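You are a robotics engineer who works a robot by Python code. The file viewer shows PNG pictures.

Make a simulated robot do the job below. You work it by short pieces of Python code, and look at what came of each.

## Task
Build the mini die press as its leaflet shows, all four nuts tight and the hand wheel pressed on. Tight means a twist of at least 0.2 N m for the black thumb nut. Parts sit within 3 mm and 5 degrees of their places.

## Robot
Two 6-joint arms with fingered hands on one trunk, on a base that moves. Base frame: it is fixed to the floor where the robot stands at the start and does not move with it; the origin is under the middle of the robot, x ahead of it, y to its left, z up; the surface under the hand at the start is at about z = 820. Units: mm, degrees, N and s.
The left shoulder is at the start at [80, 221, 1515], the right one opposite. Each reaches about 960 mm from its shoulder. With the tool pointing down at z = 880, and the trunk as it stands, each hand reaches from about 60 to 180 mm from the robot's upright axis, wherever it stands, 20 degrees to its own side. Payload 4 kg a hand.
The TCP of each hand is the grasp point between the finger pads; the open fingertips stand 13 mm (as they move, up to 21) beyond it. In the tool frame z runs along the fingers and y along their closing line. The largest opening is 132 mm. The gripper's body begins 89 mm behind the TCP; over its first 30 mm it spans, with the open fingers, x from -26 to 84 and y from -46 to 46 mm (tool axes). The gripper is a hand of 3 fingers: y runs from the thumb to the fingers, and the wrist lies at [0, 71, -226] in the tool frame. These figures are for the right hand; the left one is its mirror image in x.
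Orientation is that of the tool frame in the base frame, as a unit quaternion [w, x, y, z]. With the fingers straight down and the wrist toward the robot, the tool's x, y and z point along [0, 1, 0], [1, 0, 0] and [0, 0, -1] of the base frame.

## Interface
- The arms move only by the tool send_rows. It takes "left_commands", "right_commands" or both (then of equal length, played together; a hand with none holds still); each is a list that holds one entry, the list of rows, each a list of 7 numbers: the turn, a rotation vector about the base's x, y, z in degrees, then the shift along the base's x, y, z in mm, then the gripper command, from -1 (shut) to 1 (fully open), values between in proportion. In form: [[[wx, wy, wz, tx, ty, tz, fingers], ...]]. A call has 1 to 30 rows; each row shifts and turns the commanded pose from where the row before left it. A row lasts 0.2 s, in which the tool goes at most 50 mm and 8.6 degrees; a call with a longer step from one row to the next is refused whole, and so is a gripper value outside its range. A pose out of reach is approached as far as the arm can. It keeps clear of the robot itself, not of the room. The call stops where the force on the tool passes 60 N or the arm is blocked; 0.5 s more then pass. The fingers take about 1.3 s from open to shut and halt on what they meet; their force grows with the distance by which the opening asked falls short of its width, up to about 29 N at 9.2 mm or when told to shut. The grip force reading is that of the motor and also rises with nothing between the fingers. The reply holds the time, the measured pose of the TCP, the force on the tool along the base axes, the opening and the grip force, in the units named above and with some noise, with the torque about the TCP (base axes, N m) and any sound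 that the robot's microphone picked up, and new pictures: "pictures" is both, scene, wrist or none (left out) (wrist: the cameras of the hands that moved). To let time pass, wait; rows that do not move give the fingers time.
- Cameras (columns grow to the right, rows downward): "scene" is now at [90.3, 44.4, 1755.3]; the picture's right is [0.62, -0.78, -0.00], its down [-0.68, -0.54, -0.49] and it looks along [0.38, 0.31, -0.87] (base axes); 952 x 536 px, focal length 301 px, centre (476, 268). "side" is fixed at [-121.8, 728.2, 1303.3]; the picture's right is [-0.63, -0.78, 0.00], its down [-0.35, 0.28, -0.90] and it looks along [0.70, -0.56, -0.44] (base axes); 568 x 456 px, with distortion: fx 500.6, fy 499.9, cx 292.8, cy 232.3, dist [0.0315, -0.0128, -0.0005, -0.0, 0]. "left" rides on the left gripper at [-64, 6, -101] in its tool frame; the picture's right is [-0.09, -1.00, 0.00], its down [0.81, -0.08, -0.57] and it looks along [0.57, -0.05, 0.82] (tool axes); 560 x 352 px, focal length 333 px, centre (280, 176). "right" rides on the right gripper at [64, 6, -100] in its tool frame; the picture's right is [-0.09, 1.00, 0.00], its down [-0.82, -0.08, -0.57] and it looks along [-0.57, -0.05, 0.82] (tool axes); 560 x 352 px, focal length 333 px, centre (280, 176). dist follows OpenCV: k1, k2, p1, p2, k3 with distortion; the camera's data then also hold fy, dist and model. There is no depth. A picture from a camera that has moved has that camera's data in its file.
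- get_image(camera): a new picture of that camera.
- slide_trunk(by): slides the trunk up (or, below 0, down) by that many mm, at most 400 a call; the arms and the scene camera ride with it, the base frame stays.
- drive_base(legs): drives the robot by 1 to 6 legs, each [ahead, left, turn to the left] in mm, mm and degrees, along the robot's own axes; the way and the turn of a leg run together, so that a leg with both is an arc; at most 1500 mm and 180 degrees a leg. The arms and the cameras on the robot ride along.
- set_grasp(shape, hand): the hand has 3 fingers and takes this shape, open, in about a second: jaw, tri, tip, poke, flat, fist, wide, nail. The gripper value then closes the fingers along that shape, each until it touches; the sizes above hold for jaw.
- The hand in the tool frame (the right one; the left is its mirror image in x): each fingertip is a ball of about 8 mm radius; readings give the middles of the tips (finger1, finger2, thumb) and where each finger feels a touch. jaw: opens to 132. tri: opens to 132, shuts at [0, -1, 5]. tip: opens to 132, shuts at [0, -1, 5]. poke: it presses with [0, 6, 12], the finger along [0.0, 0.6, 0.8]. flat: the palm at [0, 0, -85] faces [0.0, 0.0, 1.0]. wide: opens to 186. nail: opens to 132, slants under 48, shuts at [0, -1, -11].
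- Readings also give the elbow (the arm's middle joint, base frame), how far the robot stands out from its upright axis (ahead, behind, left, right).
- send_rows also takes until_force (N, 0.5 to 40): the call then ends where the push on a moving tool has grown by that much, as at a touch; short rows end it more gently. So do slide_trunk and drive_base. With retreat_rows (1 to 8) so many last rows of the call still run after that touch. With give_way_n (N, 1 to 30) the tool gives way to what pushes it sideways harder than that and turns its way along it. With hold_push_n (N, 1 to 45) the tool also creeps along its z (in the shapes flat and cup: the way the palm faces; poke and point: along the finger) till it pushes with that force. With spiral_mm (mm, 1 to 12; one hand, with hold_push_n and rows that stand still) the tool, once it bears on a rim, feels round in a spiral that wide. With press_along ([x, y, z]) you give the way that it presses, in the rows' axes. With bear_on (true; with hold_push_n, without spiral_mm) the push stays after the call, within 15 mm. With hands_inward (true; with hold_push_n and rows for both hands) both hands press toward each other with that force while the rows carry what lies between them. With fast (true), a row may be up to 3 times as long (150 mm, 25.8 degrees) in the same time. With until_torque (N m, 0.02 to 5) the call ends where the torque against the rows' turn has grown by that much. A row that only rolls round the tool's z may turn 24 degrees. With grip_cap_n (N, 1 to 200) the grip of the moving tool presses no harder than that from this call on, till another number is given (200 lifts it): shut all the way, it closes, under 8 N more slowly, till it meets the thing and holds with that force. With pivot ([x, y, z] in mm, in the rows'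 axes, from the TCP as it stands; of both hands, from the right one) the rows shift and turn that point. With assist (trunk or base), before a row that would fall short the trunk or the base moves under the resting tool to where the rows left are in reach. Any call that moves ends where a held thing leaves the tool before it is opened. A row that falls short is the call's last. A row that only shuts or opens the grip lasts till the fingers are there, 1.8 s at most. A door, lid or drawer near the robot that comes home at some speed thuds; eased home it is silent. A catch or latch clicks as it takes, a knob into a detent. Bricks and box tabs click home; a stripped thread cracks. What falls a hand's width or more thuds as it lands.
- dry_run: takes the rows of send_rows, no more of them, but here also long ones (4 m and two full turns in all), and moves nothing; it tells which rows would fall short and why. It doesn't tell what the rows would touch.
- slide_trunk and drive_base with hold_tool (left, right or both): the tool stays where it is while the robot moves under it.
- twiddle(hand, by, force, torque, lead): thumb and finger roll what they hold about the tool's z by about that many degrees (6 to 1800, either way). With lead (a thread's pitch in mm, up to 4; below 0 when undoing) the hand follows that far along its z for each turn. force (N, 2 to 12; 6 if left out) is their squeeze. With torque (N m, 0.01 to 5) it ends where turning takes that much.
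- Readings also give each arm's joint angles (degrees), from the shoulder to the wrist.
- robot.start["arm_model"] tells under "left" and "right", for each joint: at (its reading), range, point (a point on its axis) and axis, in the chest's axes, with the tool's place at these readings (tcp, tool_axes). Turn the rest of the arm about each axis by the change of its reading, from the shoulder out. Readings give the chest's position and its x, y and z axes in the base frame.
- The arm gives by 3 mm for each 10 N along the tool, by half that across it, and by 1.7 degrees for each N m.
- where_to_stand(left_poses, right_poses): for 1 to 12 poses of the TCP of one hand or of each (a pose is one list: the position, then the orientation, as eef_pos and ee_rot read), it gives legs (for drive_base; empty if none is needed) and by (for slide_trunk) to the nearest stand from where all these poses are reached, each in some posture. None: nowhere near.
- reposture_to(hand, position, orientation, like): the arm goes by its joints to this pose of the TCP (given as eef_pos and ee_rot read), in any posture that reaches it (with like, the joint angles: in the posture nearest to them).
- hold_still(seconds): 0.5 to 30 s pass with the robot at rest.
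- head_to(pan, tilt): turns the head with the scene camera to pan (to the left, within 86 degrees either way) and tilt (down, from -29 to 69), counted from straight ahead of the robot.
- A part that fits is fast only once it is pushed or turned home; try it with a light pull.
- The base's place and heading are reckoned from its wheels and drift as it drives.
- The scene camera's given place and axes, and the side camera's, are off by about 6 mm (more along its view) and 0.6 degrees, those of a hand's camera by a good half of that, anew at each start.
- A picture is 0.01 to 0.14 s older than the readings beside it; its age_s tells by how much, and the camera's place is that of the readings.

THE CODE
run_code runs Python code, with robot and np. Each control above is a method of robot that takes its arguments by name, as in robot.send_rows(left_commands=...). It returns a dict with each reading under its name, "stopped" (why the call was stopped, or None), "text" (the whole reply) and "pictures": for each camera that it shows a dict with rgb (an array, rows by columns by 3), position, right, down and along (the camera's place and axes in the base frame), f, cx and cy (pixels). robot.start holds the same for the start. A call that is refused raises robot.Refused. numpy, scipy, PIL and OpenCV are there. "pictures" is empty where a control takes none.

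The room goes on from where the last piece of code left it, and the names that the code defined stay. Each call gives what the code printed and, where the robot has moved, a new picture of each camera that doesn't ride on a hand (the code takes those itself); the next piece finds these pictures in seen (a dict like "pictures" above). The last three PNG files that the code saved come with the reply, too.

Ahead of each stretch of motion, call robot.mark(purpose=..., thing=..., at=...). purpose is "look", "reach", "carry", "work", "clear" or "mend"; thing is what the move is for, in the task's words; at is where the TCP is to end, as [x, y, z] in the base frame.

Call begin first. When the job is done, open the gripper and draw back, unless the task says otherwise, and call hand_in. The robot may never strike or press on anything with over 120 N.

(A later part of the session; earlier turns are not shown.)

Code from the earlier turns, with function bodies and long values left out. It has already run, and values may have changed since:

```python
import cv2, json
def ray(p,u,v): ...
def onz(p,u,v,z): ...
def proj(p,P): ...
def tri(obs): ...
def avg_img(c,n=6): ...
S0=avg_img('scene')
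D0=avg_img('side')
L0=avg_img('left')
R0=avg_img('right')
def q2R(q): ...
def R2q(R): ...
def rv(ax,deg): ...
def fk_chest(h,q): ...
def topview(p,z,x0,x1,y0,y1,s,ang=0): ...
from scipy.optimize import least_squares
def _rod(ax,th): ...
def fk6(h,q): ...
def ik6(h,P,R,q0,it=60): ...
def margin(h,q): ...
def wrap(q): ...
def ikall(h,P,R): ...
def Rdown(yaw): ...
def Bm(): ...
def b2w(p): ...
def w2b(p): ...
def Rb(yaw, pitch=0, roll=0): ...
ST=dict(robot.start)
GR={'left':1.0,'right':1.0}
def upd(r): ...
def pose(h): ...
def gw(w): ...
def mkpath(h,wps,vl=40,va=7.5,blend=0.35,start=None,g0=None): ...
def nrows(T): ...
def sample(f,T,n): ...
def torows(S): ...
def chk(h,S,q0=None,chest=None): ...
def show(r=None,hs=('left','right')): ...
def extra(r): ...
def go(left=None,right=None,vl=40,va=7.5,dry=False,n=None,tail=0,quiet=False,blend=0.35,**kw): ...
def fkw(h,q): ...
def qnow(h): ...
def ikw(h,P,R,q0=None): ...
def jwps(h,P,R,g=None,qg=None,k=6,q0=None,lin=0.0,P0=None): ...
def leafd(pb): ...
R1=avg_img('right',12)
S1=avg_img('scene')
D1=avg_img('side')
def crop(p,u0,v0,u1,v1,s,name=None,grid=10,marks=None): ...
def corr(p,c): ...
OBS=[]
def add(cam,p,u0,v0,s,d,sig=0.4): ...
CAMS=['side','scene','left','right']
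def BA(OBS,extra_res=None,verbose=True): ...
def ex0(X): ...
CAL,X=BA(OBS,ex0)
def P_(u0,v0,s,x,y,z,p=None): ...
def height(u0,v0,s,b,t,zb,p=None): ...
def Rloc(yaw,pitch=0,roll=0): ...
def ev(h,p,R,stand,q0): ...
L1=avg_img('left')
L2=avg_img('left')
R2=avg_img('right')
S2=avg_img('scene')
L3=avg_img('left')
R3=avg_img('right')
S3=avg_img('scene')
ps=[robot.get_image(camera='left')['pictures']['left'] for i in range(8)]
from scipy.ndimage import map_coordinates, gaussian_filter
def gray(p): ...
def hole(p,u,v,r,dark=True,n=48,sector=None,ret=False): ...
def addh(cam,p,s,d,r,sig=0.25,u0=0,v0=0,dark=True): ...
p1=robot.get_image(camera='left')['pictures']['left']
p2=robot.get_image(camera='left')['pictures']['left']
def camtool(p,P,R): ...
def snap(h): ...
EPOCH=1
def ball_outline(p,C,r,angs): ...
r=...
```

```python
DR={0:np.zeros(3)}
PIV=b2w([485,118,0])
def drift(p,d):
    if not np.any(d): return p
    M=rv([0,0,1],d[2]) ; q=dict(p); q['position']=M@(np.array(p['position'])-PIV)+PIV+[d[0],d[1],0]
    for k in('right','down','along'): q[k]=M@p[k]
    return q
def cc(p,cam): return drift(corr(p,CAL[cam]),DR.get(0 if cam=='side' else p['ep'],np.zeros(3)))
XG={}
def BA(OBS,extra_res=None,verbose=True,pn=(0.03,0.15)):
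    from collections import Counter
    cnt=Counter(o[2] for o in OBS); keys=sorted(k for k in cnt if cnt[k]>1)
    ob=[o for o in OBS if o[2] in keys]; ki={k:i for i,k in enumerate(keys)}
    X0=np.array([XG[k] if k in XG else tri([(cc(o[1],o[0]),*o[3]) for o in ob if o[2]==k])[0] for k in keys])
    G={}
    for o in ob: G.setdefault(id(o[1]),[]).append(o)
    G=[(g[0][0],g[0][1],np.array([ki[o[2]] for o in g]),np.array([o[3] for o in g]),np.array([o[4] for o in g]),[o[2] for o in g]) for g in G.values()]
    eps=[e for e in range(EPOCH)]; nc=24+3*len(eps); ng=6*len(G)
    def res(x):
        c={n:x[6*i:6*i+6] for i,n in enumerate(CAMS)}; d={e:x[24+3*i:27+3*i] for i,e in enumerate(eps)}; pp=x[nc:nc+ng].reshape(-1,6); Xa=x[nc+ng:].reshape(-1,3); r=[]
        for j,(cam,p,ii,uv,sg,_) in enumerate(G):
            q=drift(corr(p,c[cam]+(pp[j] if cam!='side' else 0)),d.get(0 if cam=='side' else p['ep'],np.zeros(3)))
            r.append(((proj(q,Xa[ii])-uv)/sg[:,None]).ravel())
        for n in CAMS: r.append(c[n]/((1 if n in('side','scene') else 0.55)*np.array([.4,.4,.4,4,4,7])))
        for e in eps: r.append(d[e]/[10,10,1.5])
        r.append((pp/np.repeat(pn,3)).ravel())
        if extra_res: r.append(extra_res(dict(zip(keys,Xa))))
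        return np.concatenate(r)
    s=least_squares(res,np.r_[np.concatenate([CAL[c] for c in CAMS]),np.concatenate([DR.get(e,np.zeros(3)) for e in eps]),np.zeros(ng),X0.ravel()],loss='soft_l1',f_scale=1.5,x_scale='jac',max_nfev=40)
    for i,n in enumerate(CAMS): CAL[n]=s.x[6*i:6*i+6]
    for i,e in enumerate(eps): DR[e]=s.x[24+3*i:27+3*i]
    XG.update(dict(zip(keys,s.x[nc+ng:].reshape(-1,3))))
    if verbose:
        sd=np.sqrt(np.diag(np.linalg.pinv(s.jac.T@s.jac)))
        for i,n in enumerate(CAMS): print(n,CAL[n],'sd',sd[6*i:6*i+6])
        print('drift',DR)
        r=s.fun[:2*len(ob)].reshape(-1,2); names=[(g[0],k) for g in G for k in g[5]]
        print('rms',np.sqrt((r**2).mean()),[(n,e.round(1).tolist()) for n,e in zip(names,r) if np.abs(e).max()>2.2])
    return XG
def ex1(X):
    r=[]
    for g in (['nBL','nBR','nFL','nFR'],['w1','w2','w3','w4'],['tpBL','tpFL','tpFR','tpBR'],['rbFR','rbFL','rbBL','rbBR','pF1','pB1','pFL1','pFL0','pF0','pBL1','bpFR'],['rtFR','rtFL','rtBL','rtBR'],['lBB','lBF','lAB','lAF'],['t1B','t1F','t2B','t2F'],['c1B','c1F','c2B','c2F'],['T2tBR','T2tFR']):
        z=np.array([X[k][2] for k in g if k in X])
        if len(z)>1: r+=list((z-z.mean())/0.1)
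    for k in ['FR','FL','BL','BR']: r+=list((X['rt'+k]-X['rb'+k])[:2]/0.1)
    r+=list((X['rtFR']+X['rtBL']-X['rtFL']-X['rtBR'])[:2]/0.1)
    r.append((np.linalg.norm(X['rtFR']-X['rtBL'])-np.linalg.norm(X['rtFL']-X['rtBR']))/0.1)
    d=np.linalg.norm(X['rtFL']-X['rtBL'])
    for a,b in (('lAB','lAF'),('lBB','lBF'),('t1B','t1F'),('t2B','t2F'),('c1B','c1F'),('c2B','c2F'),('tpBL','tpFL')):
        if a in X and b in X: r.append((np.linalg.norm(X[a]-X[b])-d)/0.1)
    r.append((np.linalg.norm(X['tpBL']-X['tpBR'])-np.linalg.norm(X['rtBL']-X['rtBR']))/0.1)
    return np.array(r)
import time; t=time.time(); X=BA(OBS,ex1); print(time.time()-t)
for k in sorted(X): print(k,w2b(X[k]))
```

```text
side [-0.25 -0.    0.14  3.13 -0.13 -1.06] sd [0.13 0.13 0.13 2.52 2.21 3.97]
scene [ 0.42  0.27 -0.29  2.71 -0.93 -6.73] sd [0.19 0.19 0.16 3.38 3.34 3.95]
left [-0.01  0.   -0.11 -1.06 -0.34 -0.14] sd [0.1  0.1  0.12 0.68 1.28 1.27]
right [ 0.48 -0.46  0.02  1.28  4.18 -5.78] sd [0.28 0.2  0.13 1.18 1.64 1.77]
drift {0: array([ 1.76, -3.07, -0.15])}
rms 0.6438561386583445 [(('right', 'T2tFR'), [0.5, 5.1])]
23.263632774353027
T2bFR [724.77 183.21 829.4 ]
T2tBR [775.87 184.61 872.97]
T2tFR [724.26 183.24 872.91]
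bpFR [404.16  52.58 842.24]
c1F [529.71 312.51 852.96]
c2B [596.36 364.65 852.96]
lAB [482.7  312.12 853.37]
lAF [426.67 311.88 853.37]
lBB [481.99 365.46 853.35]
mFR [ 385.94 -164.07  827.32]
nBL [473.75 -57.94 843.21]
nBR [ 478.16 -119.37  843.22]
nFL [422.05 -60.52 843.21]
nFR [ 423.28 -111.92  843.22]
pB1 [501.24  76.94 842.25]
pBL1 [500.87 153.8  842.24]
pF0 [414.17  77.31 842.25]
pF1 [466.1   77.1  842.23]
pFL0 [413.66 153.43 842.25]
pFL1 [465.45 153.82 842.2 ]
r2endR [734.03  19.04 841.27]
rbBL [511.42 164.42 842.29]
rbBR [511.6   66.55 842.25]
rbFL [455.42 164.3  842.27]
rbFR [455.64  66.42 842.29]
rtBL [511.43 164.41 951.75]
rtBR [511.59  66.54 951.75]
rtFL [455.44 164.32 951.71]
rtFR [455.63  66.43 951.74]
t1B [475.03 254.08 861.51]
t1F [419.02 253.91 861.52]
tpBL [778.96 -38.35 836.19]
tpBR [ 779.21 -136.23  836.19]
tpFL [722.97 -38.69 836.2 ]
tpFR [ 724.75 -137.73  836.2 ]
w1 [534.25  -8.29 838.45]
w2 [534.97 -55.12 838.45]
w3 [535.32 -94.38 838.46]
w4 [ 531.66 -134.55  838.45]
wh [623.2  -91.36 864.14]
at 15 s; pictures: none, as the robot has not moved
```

```python
def _mk(sx):
    r=np.array([-0.093,sx*0.9957,0.0]); a=np.array([-sx*0.572,-0.0534,0.8185]); r/=np.linalg.norm(r); a-=r*(a@r); a/=np.linalg.norm(a)
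    return np.array([sx*64.3,6.0,-100.3]),np.c_[r,np.cross(a,r),a]
MT={'left':_mk(-1),'right':_mk(1)}
def ppose(p,h):
    M=np.c_[p['right'],p['down'],p['along']]; U,_,V=np.linalg.svd(M); R=U@V@MT[h][1].T
    return np.array(p['position'])-R@MT[h][0],R
def rpose(h): return np.array(ST[h+'_eef_pos'],float),q2R(ST[h+'_ee_rot'])
_pc={}
def pose(h):
    k=(h,ST['clock'])
    if k not in _pc: _pc[k]=ppose(robot.get_image(camera=h)['pictures'][h],h)
    return _pc[k]
def snap(h,n=4):
    p=avg_img(h,n); p['ep']=EPOCH
    if h in('left','right'): p['P'],p['R']=ppose(p,h); p['tips']=np.array(ST[h+'_fingertips']); p['w']=ST[h+'_gripper_width']
    return p
show()
print([w2b(rpose(h)[0]) for h in ('left','right')])
Xb={k:w2b(v) for k,v in XG.items()}
cA=(Xb['lAB']+Xb['lAF'])/2
pre=b2w([cA[0],cA[1],885])
wl=[(pre,Rb(90.2),gw(30))]
wr=[(b2w([610,-140,1000]),Rb(140),gw(52))]
go(left=wl,right=wr,dry=True);
```

```text
left b [498.09 314.43 980.74] yaw 89.4 z [0.002, 0.004, -1.0] F [0.12 0.07 0.8 ] T [-0.01 -0.03  0.02] w 35.5 g 0.1 q [-3, 6, 112, 42, -108, 110]
right b [679.85  36.   975.25] yaw 101.2 z [0.405, 0.112, -0.907] F [-0.51  0.04  0.1 ] T [ 0.02 -0.01  0.02] w 131.9 g 0.0 q [-13, 18, 90, -39, -87, -84]
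[array([495.99, 315.16, 980.6 ]), array([681.86,  35.45, 976.4 ])]
left n 9 margins [7, 7, 9, 10, 12, 14, 15, 17, 18, 19] q [ -4.  -4. 106.  40. -96. 101.]
right n 9 margins [28, 29, 30, 31, 32, 32, 33, 30, 23, 21] q [   7.   16.  101.  -20.  -82. -151.]
every row is in reach
left fingertips at the last pose, as now bent (base frame): [[351.0, 456.0, 880.0], [328.0, 449.0, 880.0], [355.0, 401.0, 881.0]]
right fingertips at the last pose, as now bent (base frame): [[553.0, 55.0, 996.0], [563.0, 77.0, 996.0], [694.0, 6.0, 997.0]]
at 15 s; pictures: scene, side
```

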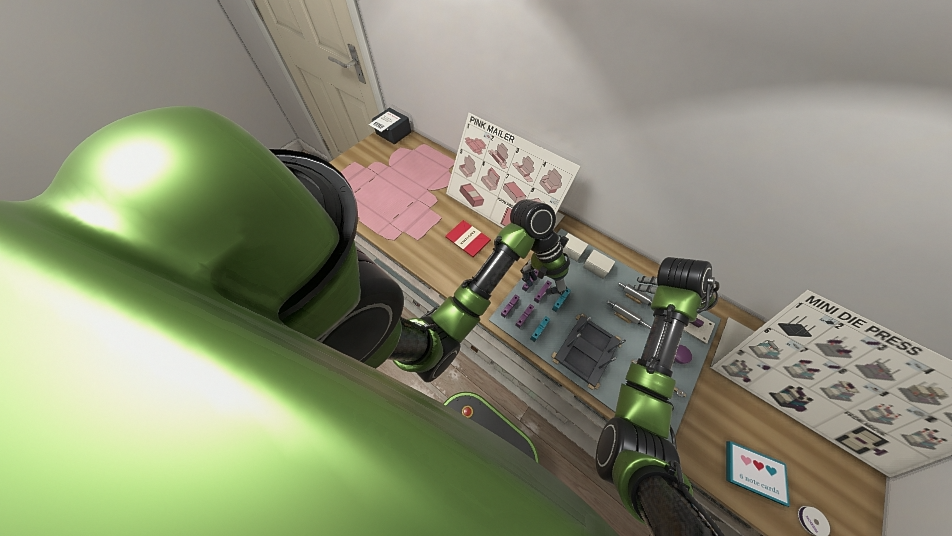

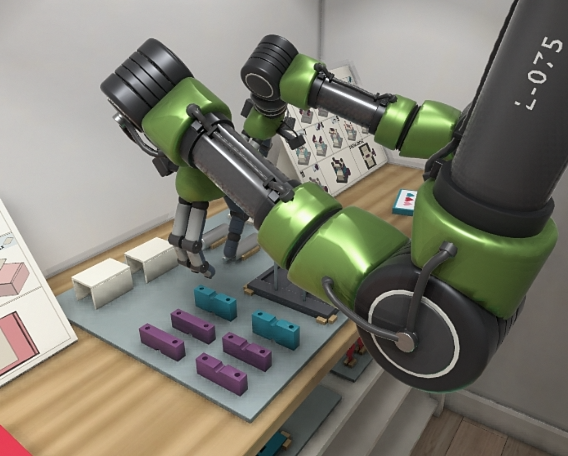

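```python
robot.mark(purpose='reach',thing='lower bearing block',at=b2w([cA[0],cA[1],849]).tolist())
go(left=wl,right=wr)
L4=snap('left'); R4=snap('right'); print(L4['tips'])
pc=cc(L4,'left')
crop(L4,0,0,560,352,3,'a.png',grid=20,marks=[proj(pc,XG[k]) for k in ('lAB','lAF','lBB','t1B')])
crop(R4,0,0,560,352,3,'b.png',grid=20);
```

```text
left b [453.82 312.17 886.91] yaw 90.0 z [-0.001, 0.005, -1.0] F [ 0.06  0.19 -0.5 ] T [ 0.01 -0.01  0.02] w 29.5 g 0.1 q [-4, -4, 106, 40, -96, 101]
right b [ 610.95 -140.27 1001.46] yaw 139.9 z [0.002, 0.006, -1.0] F [ 0.02  0.41 -0.1 ] T [-0.04  0.   -0.01] w 45.3 g 0.0 q [8, 16, 101, -20, -82, -151]
  | left joints allow a turn about the tool's z of: [30.0, -60.0]
  | right joints allow a turn about the tool's z of: [60.0, -20.0]
[[-11.3  23.    4.6]
 [ 11.7  22.7   5. ]
 [  0.1 -23.8   4. ]]
at 17 s; pictures: scene, side, a.png, b.png
```

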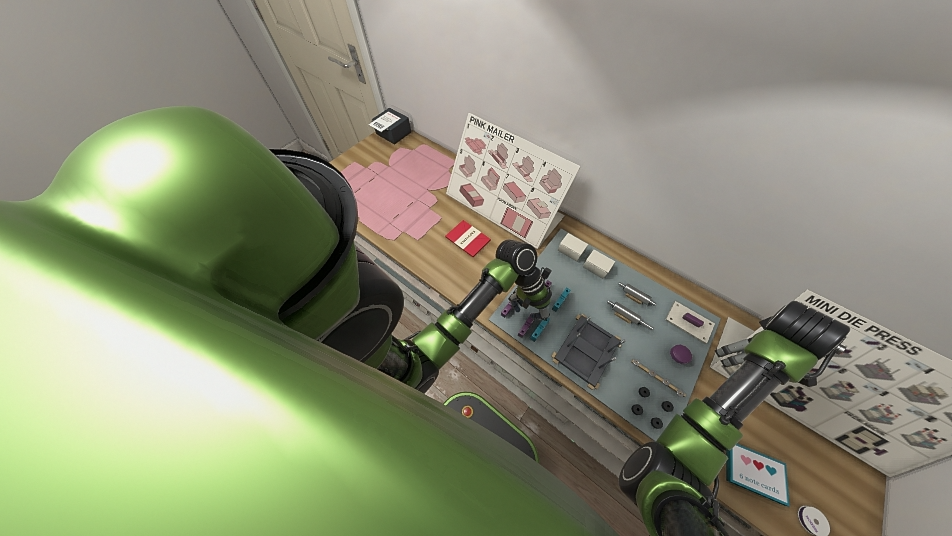

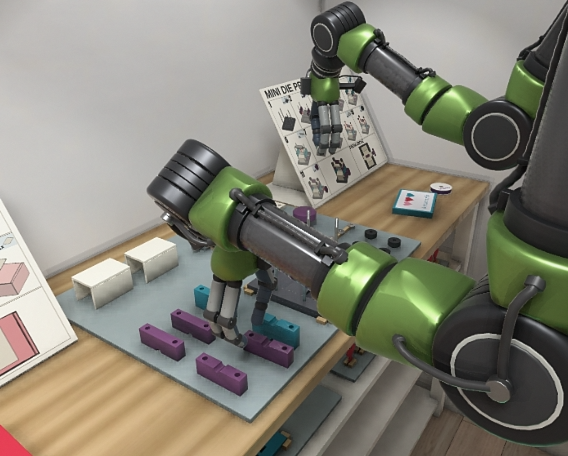

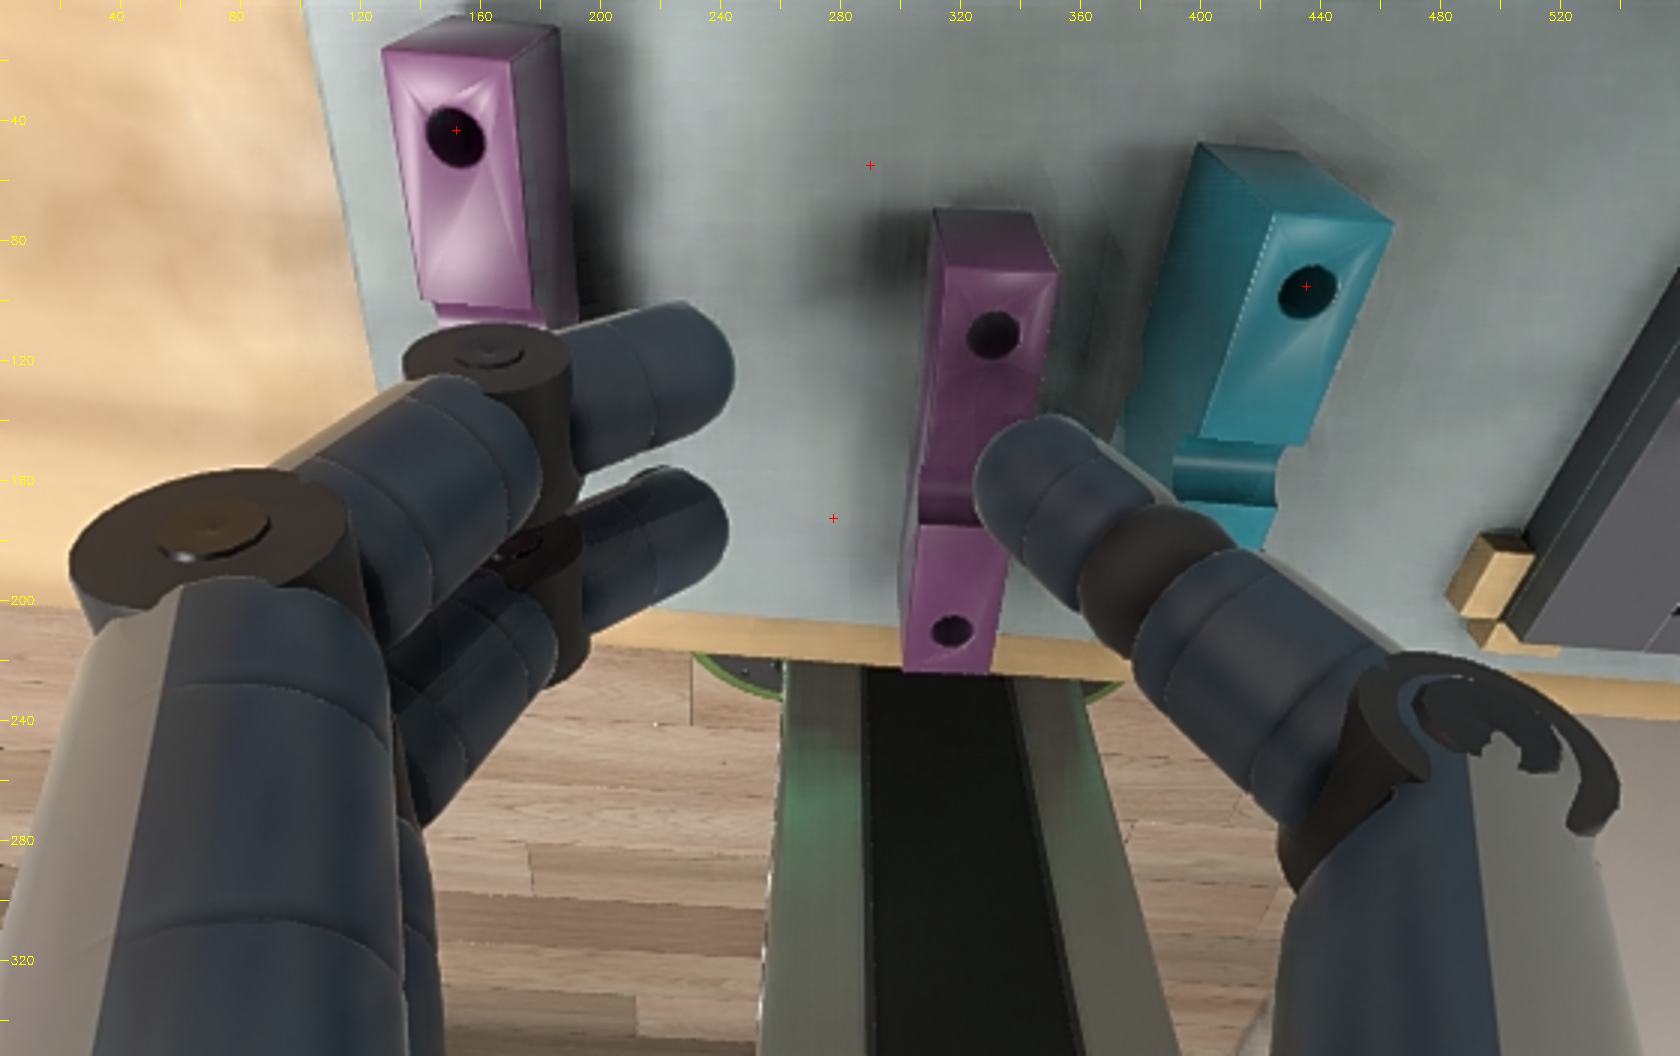

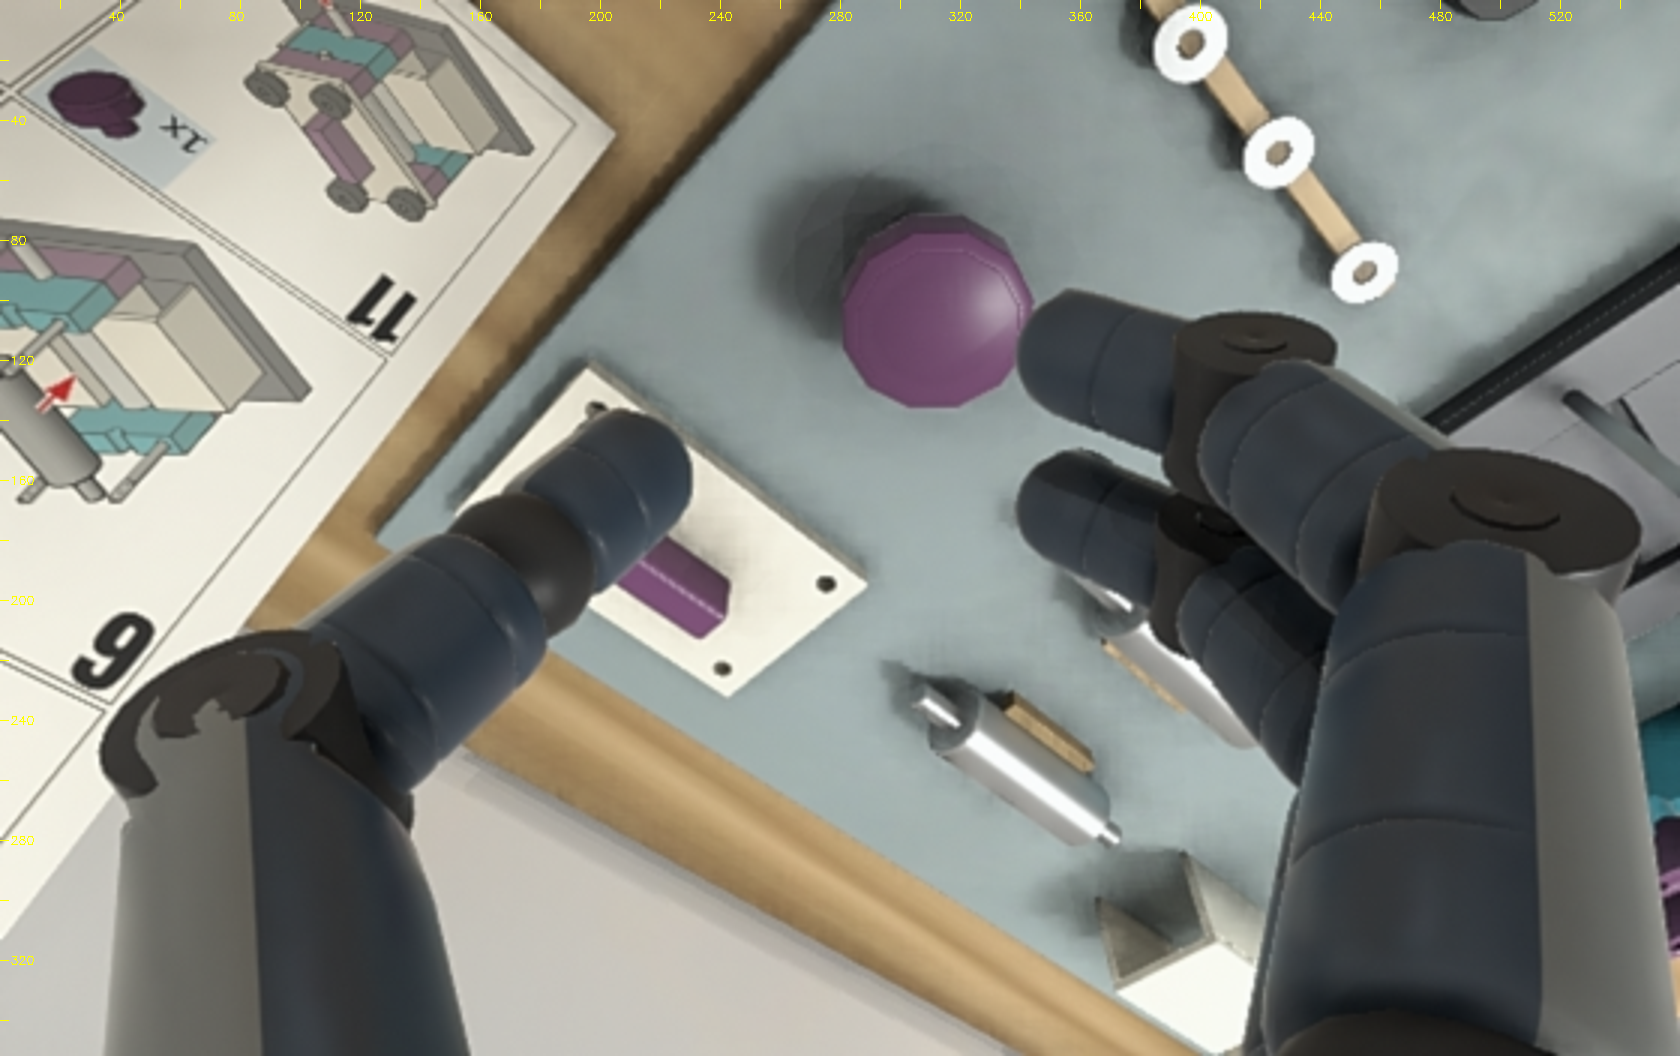

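```python
pc=cc(L4,'left')
hB=hole(L4,993/3,335/3,8.2); hF=hole(L4,952/3,631/3,5.8)
A_=w2b(onz(pc,*hB,853.4));B_=w2b(onz(pc,*hF,853.4)); print(A_,B_,(A_+B_)/2,A_-B_)
def ontool(p,h,u,v,axis,val):
    o,d=ray(cc(p,h),u,v); o=p['R'].T@(o-p['P']); d=p['R'].T@d; return o+d*(val-o[axis])/d[axis]
print('thumb outline')
for x,y in [(975,485),(1050,415),(1110,440),(1175,503),(1225,530),(1260,552),(1395,652),(1470,655),(1560,695),(1620,790),(1080,605),(1135,660),(1275,825)]: print((x,y),ontool(L4,'left',x/3,y/3,0,0))
print('finger')
for x,y in [(735,370),(680,302),(560,332),(655,365),(580,472)]: print((x,y),ontool(L4,'left',x/3,y/3,0,-11.5))
print(ontool(L4,'left',488/3,354/3,0,-21),ontool(L4,'left',402/3,365/3,0,-21),ontool(L4,'left',213/3,527/3,0,-23),ontool(L4,'left',68/3,565/3,0,-23))
D2=snap('side'); S4=snap('scene')
crop(D2,130,230,330,410,7,'a.png'); crop(S4,480,220,730,440,5,'b.png');
```

```text
[460.74 291.87 853.4 ] [404.6  288.94 853.4 ] [432.67 290.4  853.4 ] [56.14  2.92  0.  ]
thumb outline
(975, 485) [  0.   -15.64   3.61]
(1050, 415) [  0.   -28.53  23.74]
(1110, 440) [  0.   -35.81  17.96]
(1175, 503) [  0.   -40.73   3.2 ]
(1225, 530) [  0.   -45.43  -1.99]
(1260, 552) [  0.   -48.32  -6.06]
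(1395, 652) [  0.   -56.98 -22.46]
(1470, 655) [  0.   -65.32 -22.04]
(1560, 695) [  0.   -71.95 -27.3 ]
(1620, 790) [  0.   -70.08 -39.59]
(1080, 605) [  0.   -24.4  -18.56]
(1135, 660) [  0.   -28.33 -26.65]
(1275, 825) [  0.  -35.5 -46.1]
finger
(735, 370) [-11.5   14.51   6.2 ]
(680, 302) [-11.5   23.35  24.6 ]
(560, 332) [-11.5   36.19  12.32]
(655, 365) [-11.5   23.76   5.71]
(580, 472) [-11.5   27.3  -18.35]
[-21.    36.29 -13.96] [-21.    42.93 -17.61] [-23.    44.73 -46.29] [-23.    50.94 -51.21]
at 17 s; pictures: a.png, b.png
```

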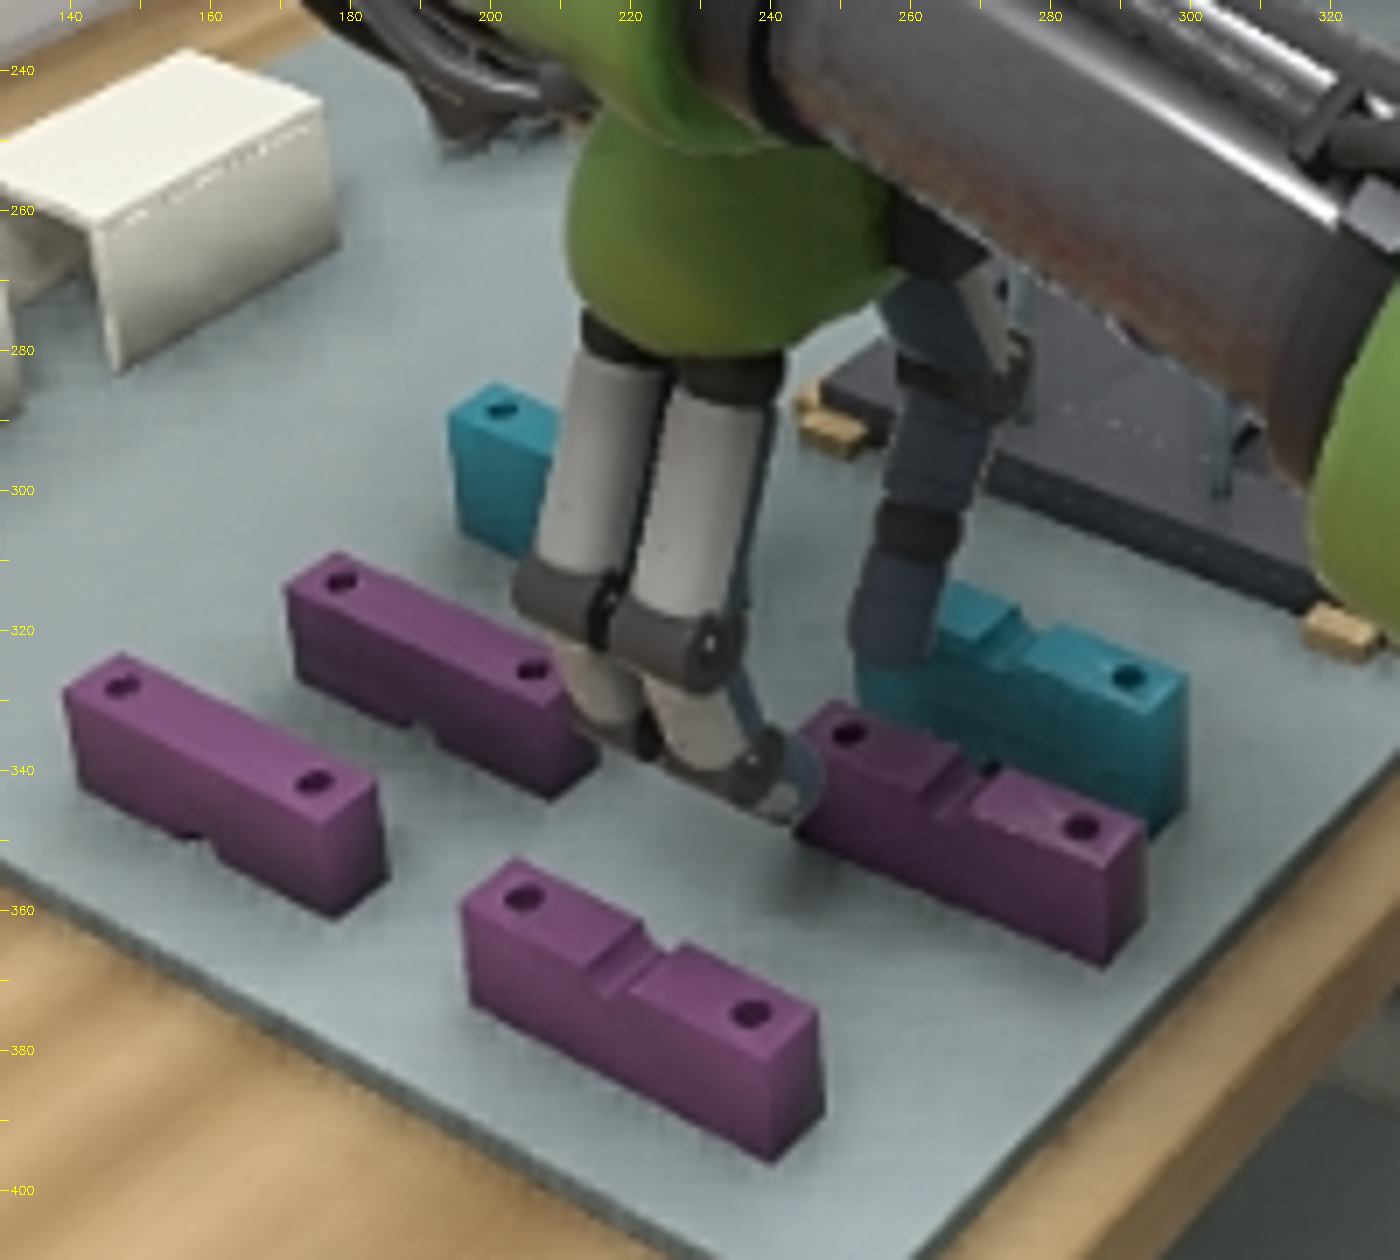

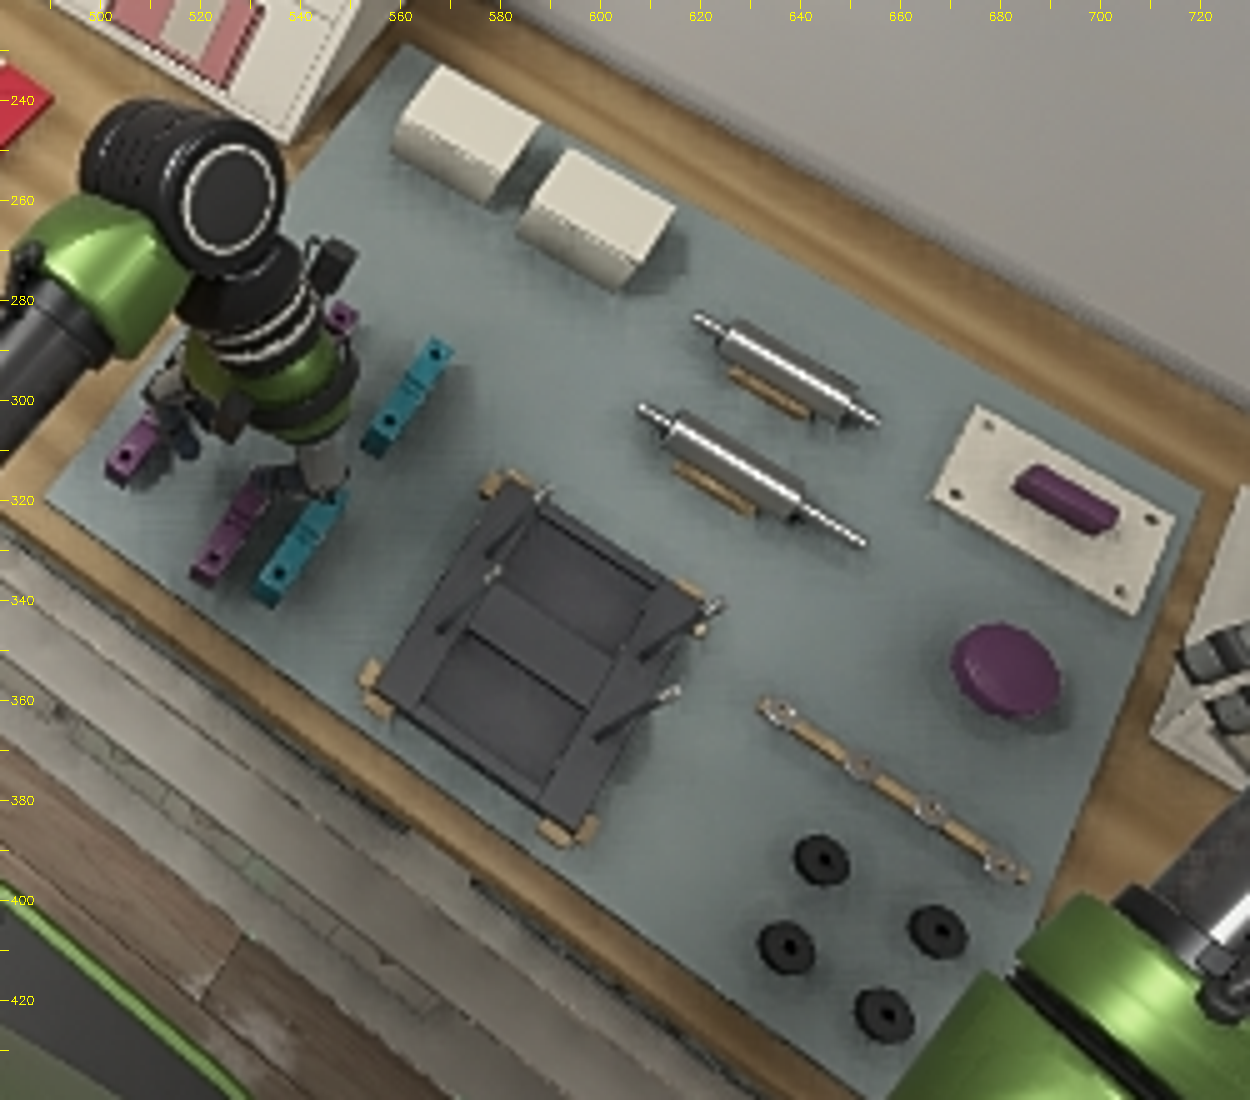

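```python
LOWA=(A_,B_)
addh('left',L4,3,dict(lBB=(455,137),t1B=(1307,291)),9.5,0.3)
addh('right',R4,3,dict(w1=(1364,271),w2=(1279,152),w3=(1190,43)),4.0,0.3)
addh('right',R4,3,dict(tpFL=(826,583),tpBL=(722,668)),3.0,0.3)
add('scene',S4,480,220,5,dict(lBF=(125,455),t1F=(279,573),t2B=(435,353),t2F=(389,421),c1B=(341,316),tpBL=(988,425),tpFL=(955,493),tpBR=(1151,519),tpFR=(1121,591),nBL=(824,858),nBR=(941,930),nFL=(790,946),nFR=(888,1014),mFL=(47,497)),0.35)
add('side',D0,40,170,4,dict(mFL=(843,1001)),0.5)
OBS[:]=[o for o in OBS if not (o[2]=='T2tFR' and o[0]=='right')]
X=BA(OBS,ex1); Xb={k:w2b(v) for k,v in XG.items()}
for k in ['lBB','lBF','t1B','rtFL','rtBL','rtFR','rtBR','rbFR','mFR','mFL','w1','tpFL']: print(k,Xb[k])
```

```text
lBB [455.56 137.94] 17.8 22.2
t1B [1307.45  292.71] 16.1 21.0
w1 [1365.06  272.69] 6.4 9.3
w2 [1278.91  153.3 ] 7.2 9.7
w3 [1190.77   44.39] 8.4 10.8
tpFL [826.21 584.06] 5.2 6.5
tpBL [722.47 668.91] 4.4 5.9
side [-0.3   0.06  0.19  2.22 -2.67 -1.69] sd [0.12 0.11 0.11 2.03 1.93 1.97]
scene [ 0.45  0.08 -0.13  5.9  -1.27 -8.56] sd [0.16 0.15 0.11 2.55 2.89 2.21]
left [-0.13 -0.   -0.09 -1.49  0.48 -1.89] sd [0.08 0.08 0.09 0.59 0.82 0.85]
right [ 0.11 -0.33  0.    0.69  3.72 -9.26] sd [0.16 0.16 0.1  0.89 1.1  0.87]
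drift {0: array([ 1.38, -3.36, -0.23])}
rms 0.5138392375069233 []
lBB [481.53 365.79 856.09]
lBF [425.46 365.73 856.09]
t1B [474.6  254.47 864.14]
rtFL [454.88 164.62 953.83]
rtBL [510.93 164.68 953.85]
rtFR [454.98  66.67 953.85]
rtBR [511.02  66.73 953.86]
rbFR [454.99  66.66 844.5 ]
mFR [ 384.67 -163.7   829.21]
mFL [383.89 392.32 825.25]
w1 [533.85  -9.46 840.03]
tpFL [721.58 -39.24 838.22]
at 17 s; pictures: none, as the robot has not moved
```

```python
cB=(Xb['lBB']+Xb['lBF'])/2
robot.mark(purpose='reach',thing='lower bearing block',at=b2w([cB[0],cB[1],851]).tolist())
go(left=[(b2w([cB[0],cB[1],880]),Rb(90.1),gw(29))])
L5=snap('left'); pc=cc(L5,'left')
def holes(p,h,keysP,rmm=3.5):
    pc=cc(p,h); out=[]
    for P in keysP:
        uv=proj(pc,P); r=rmm*333/((P-pc['position'])@pc['along'])*0.95
        c,A,B=hole(p,*uv,r,ret=True); out.append(c); print('pred',uv,'found',c,round(A/2/r,2),round(B/2/r,2),w2b(onz(pc,*c,P[2])))
    return out
hs=holes(L5,'left',[XG['lBB'],XG['lBF']])
crop(L5,0,0,560,352,2.5,'a.png',grid=20,marks=[proj(pc,XG[k]) for k in ('lBB','lBF')]);
```

```text
left b [452.47 364.53 877.89] yaw 90.3 z [0.007, -0.004, -1.0] F [0.24 0.45 0.9 ] T [ 0.   -0.02  0.01] w 29.5 g 0.0 q [5, -5, 106, 41, -100, 94]
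  | left joints allow a turn about the tool's z of: [20.0, -70.0]
pred [288.3   62.18] found [287.71  61.45] 1.12 1.15 [481.77 366.03 856.09]
pred [274.67 184.62] found [274.43 183.51] 0.88 1.13 [426.08 365.89 856.09]
at 19 s; pictures: scene, side, a.png
```

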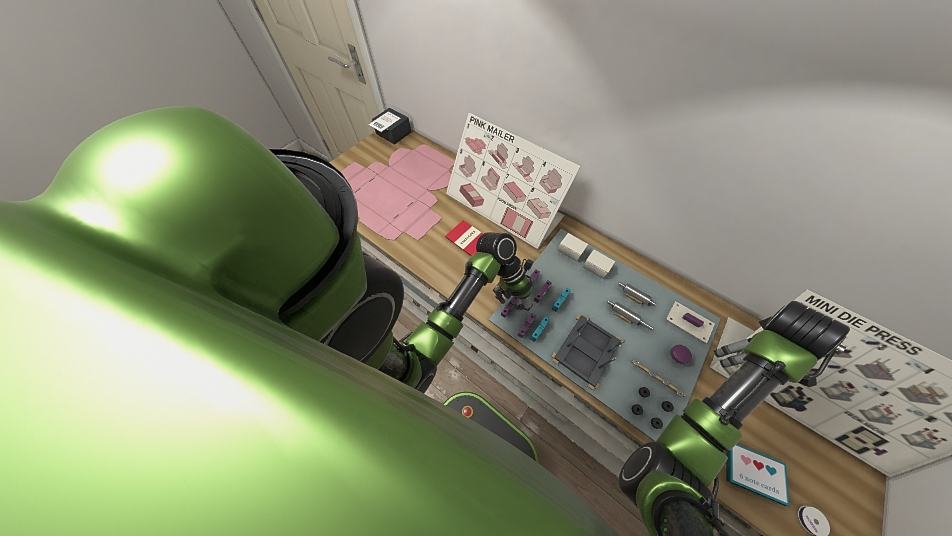

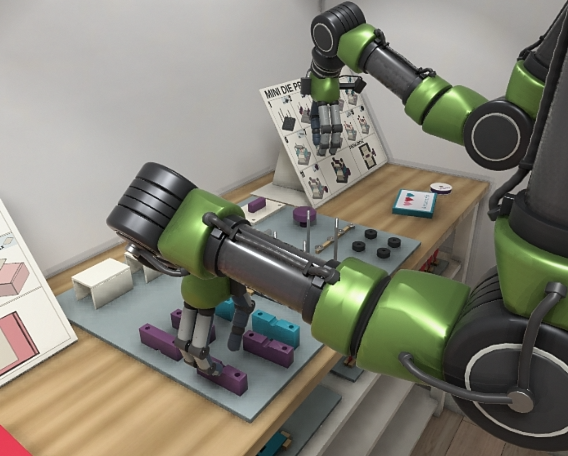

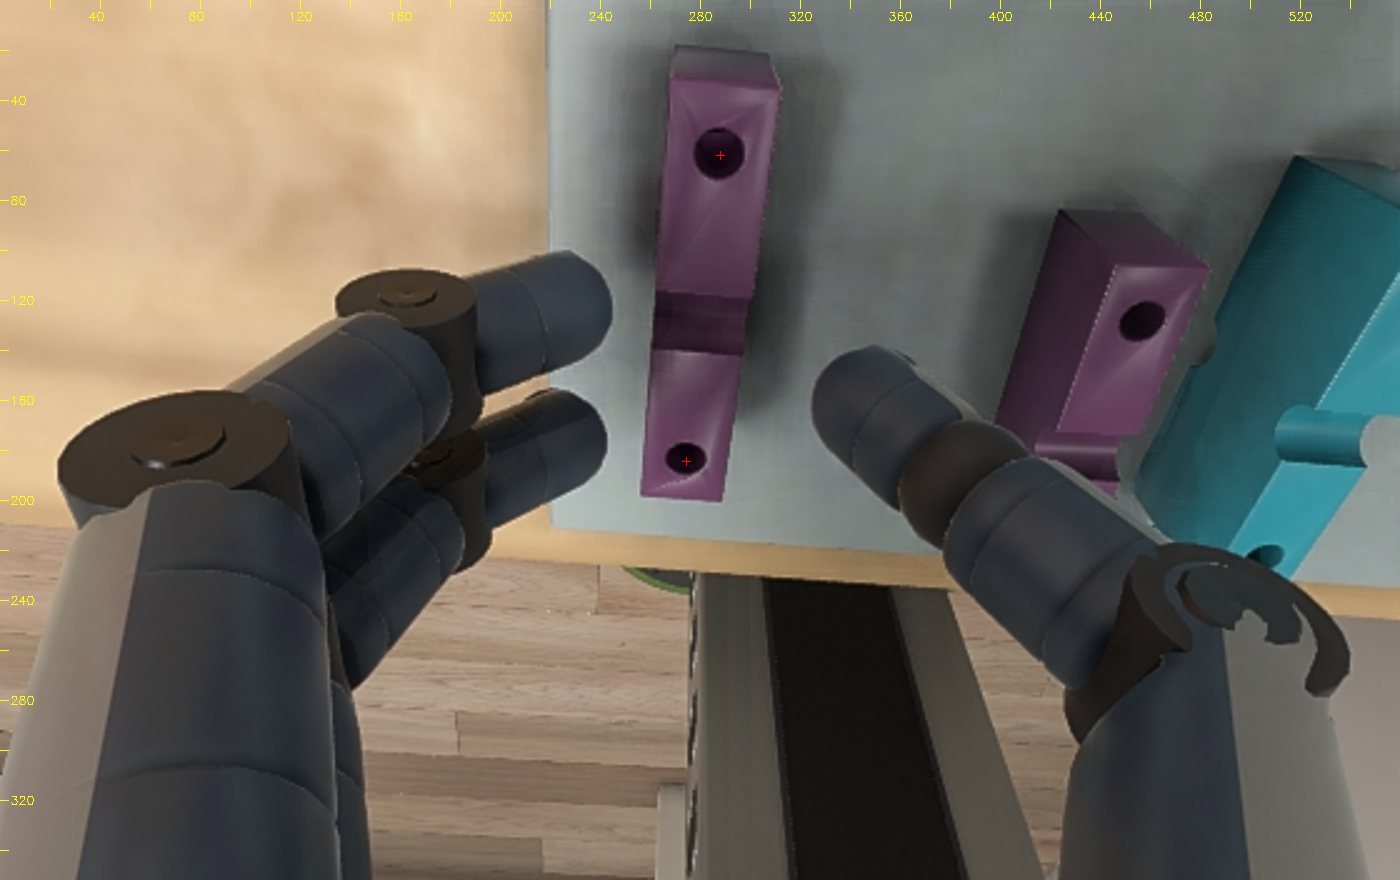

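```python
OBS.append(('left',L5,'lBB',hs[0],0.3)); OBS.append(('left',L5,'lBF',hs[1],0.3))
def grip(h,g,n=1,quiet=False,**kw):
    r=upd(robot.send_rows(**{h+'_commands':[[[0,0,0,0,0,0,g]]*n]},**kw)); GR[h]=g
    if not quiet: show(r,[h]); extra(r); print(ST[h+'_fingertips'])
    return r
go(left=[(b2w([453.8,366.3,850]),Rb(90.1))],vl=20)
L6=snap('left')
r=grip('left',-1,grip_cap_n=20)
L7=snap('left'); pc=cc(L7,'left')
crop(L6,140,0,420,352,3,'a.png',grid=20,marks=[proj(cc(L6,'left'),XG[k]) for k in ('lBB','lBF')]);
crop(L7,140,0,420,352,3,'b.png',grid=20,marks=[proj(pc,XG[k]) for k in ('lBB','lBF')]);
```

```text
left b [453.75 369.45 851.  ] yaw 90.3 z [-0.008, 0.001, -1.0] F [-0.44 -0.08  0.4 ] T [-0.01  0.02  0.  ] w 29.5 g 0.2 q [5, -4, 101, 40, -98, 91]
  | left joints allow a turn about the tool's z of: [30.0, -70.0]
left b [453.68 369.48 850.68] yaw 90.3 z [-0.008, 0.001, -1.0] F [-0.54 -0.05  0.1 ] T [-0.02 -0.    0.  ] w 12.1 g 19.9 q [5, -4, 101, 40, -98, 91]
  | left_touch: [[-11.9, 10.6, 5.0], [11.4, 9.6, 5.3], [0.3, -5.6, 3.8]]
  | left joints allow a turn about the tool's z of: [30.0, -70.0]
[[-12.3, 15.2, 5.1], [12.3, 14.9, 5.6], [-0.2, -12.3, 2.6]]
at 21 s; pictures: scene, side, a.png, b.png
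```

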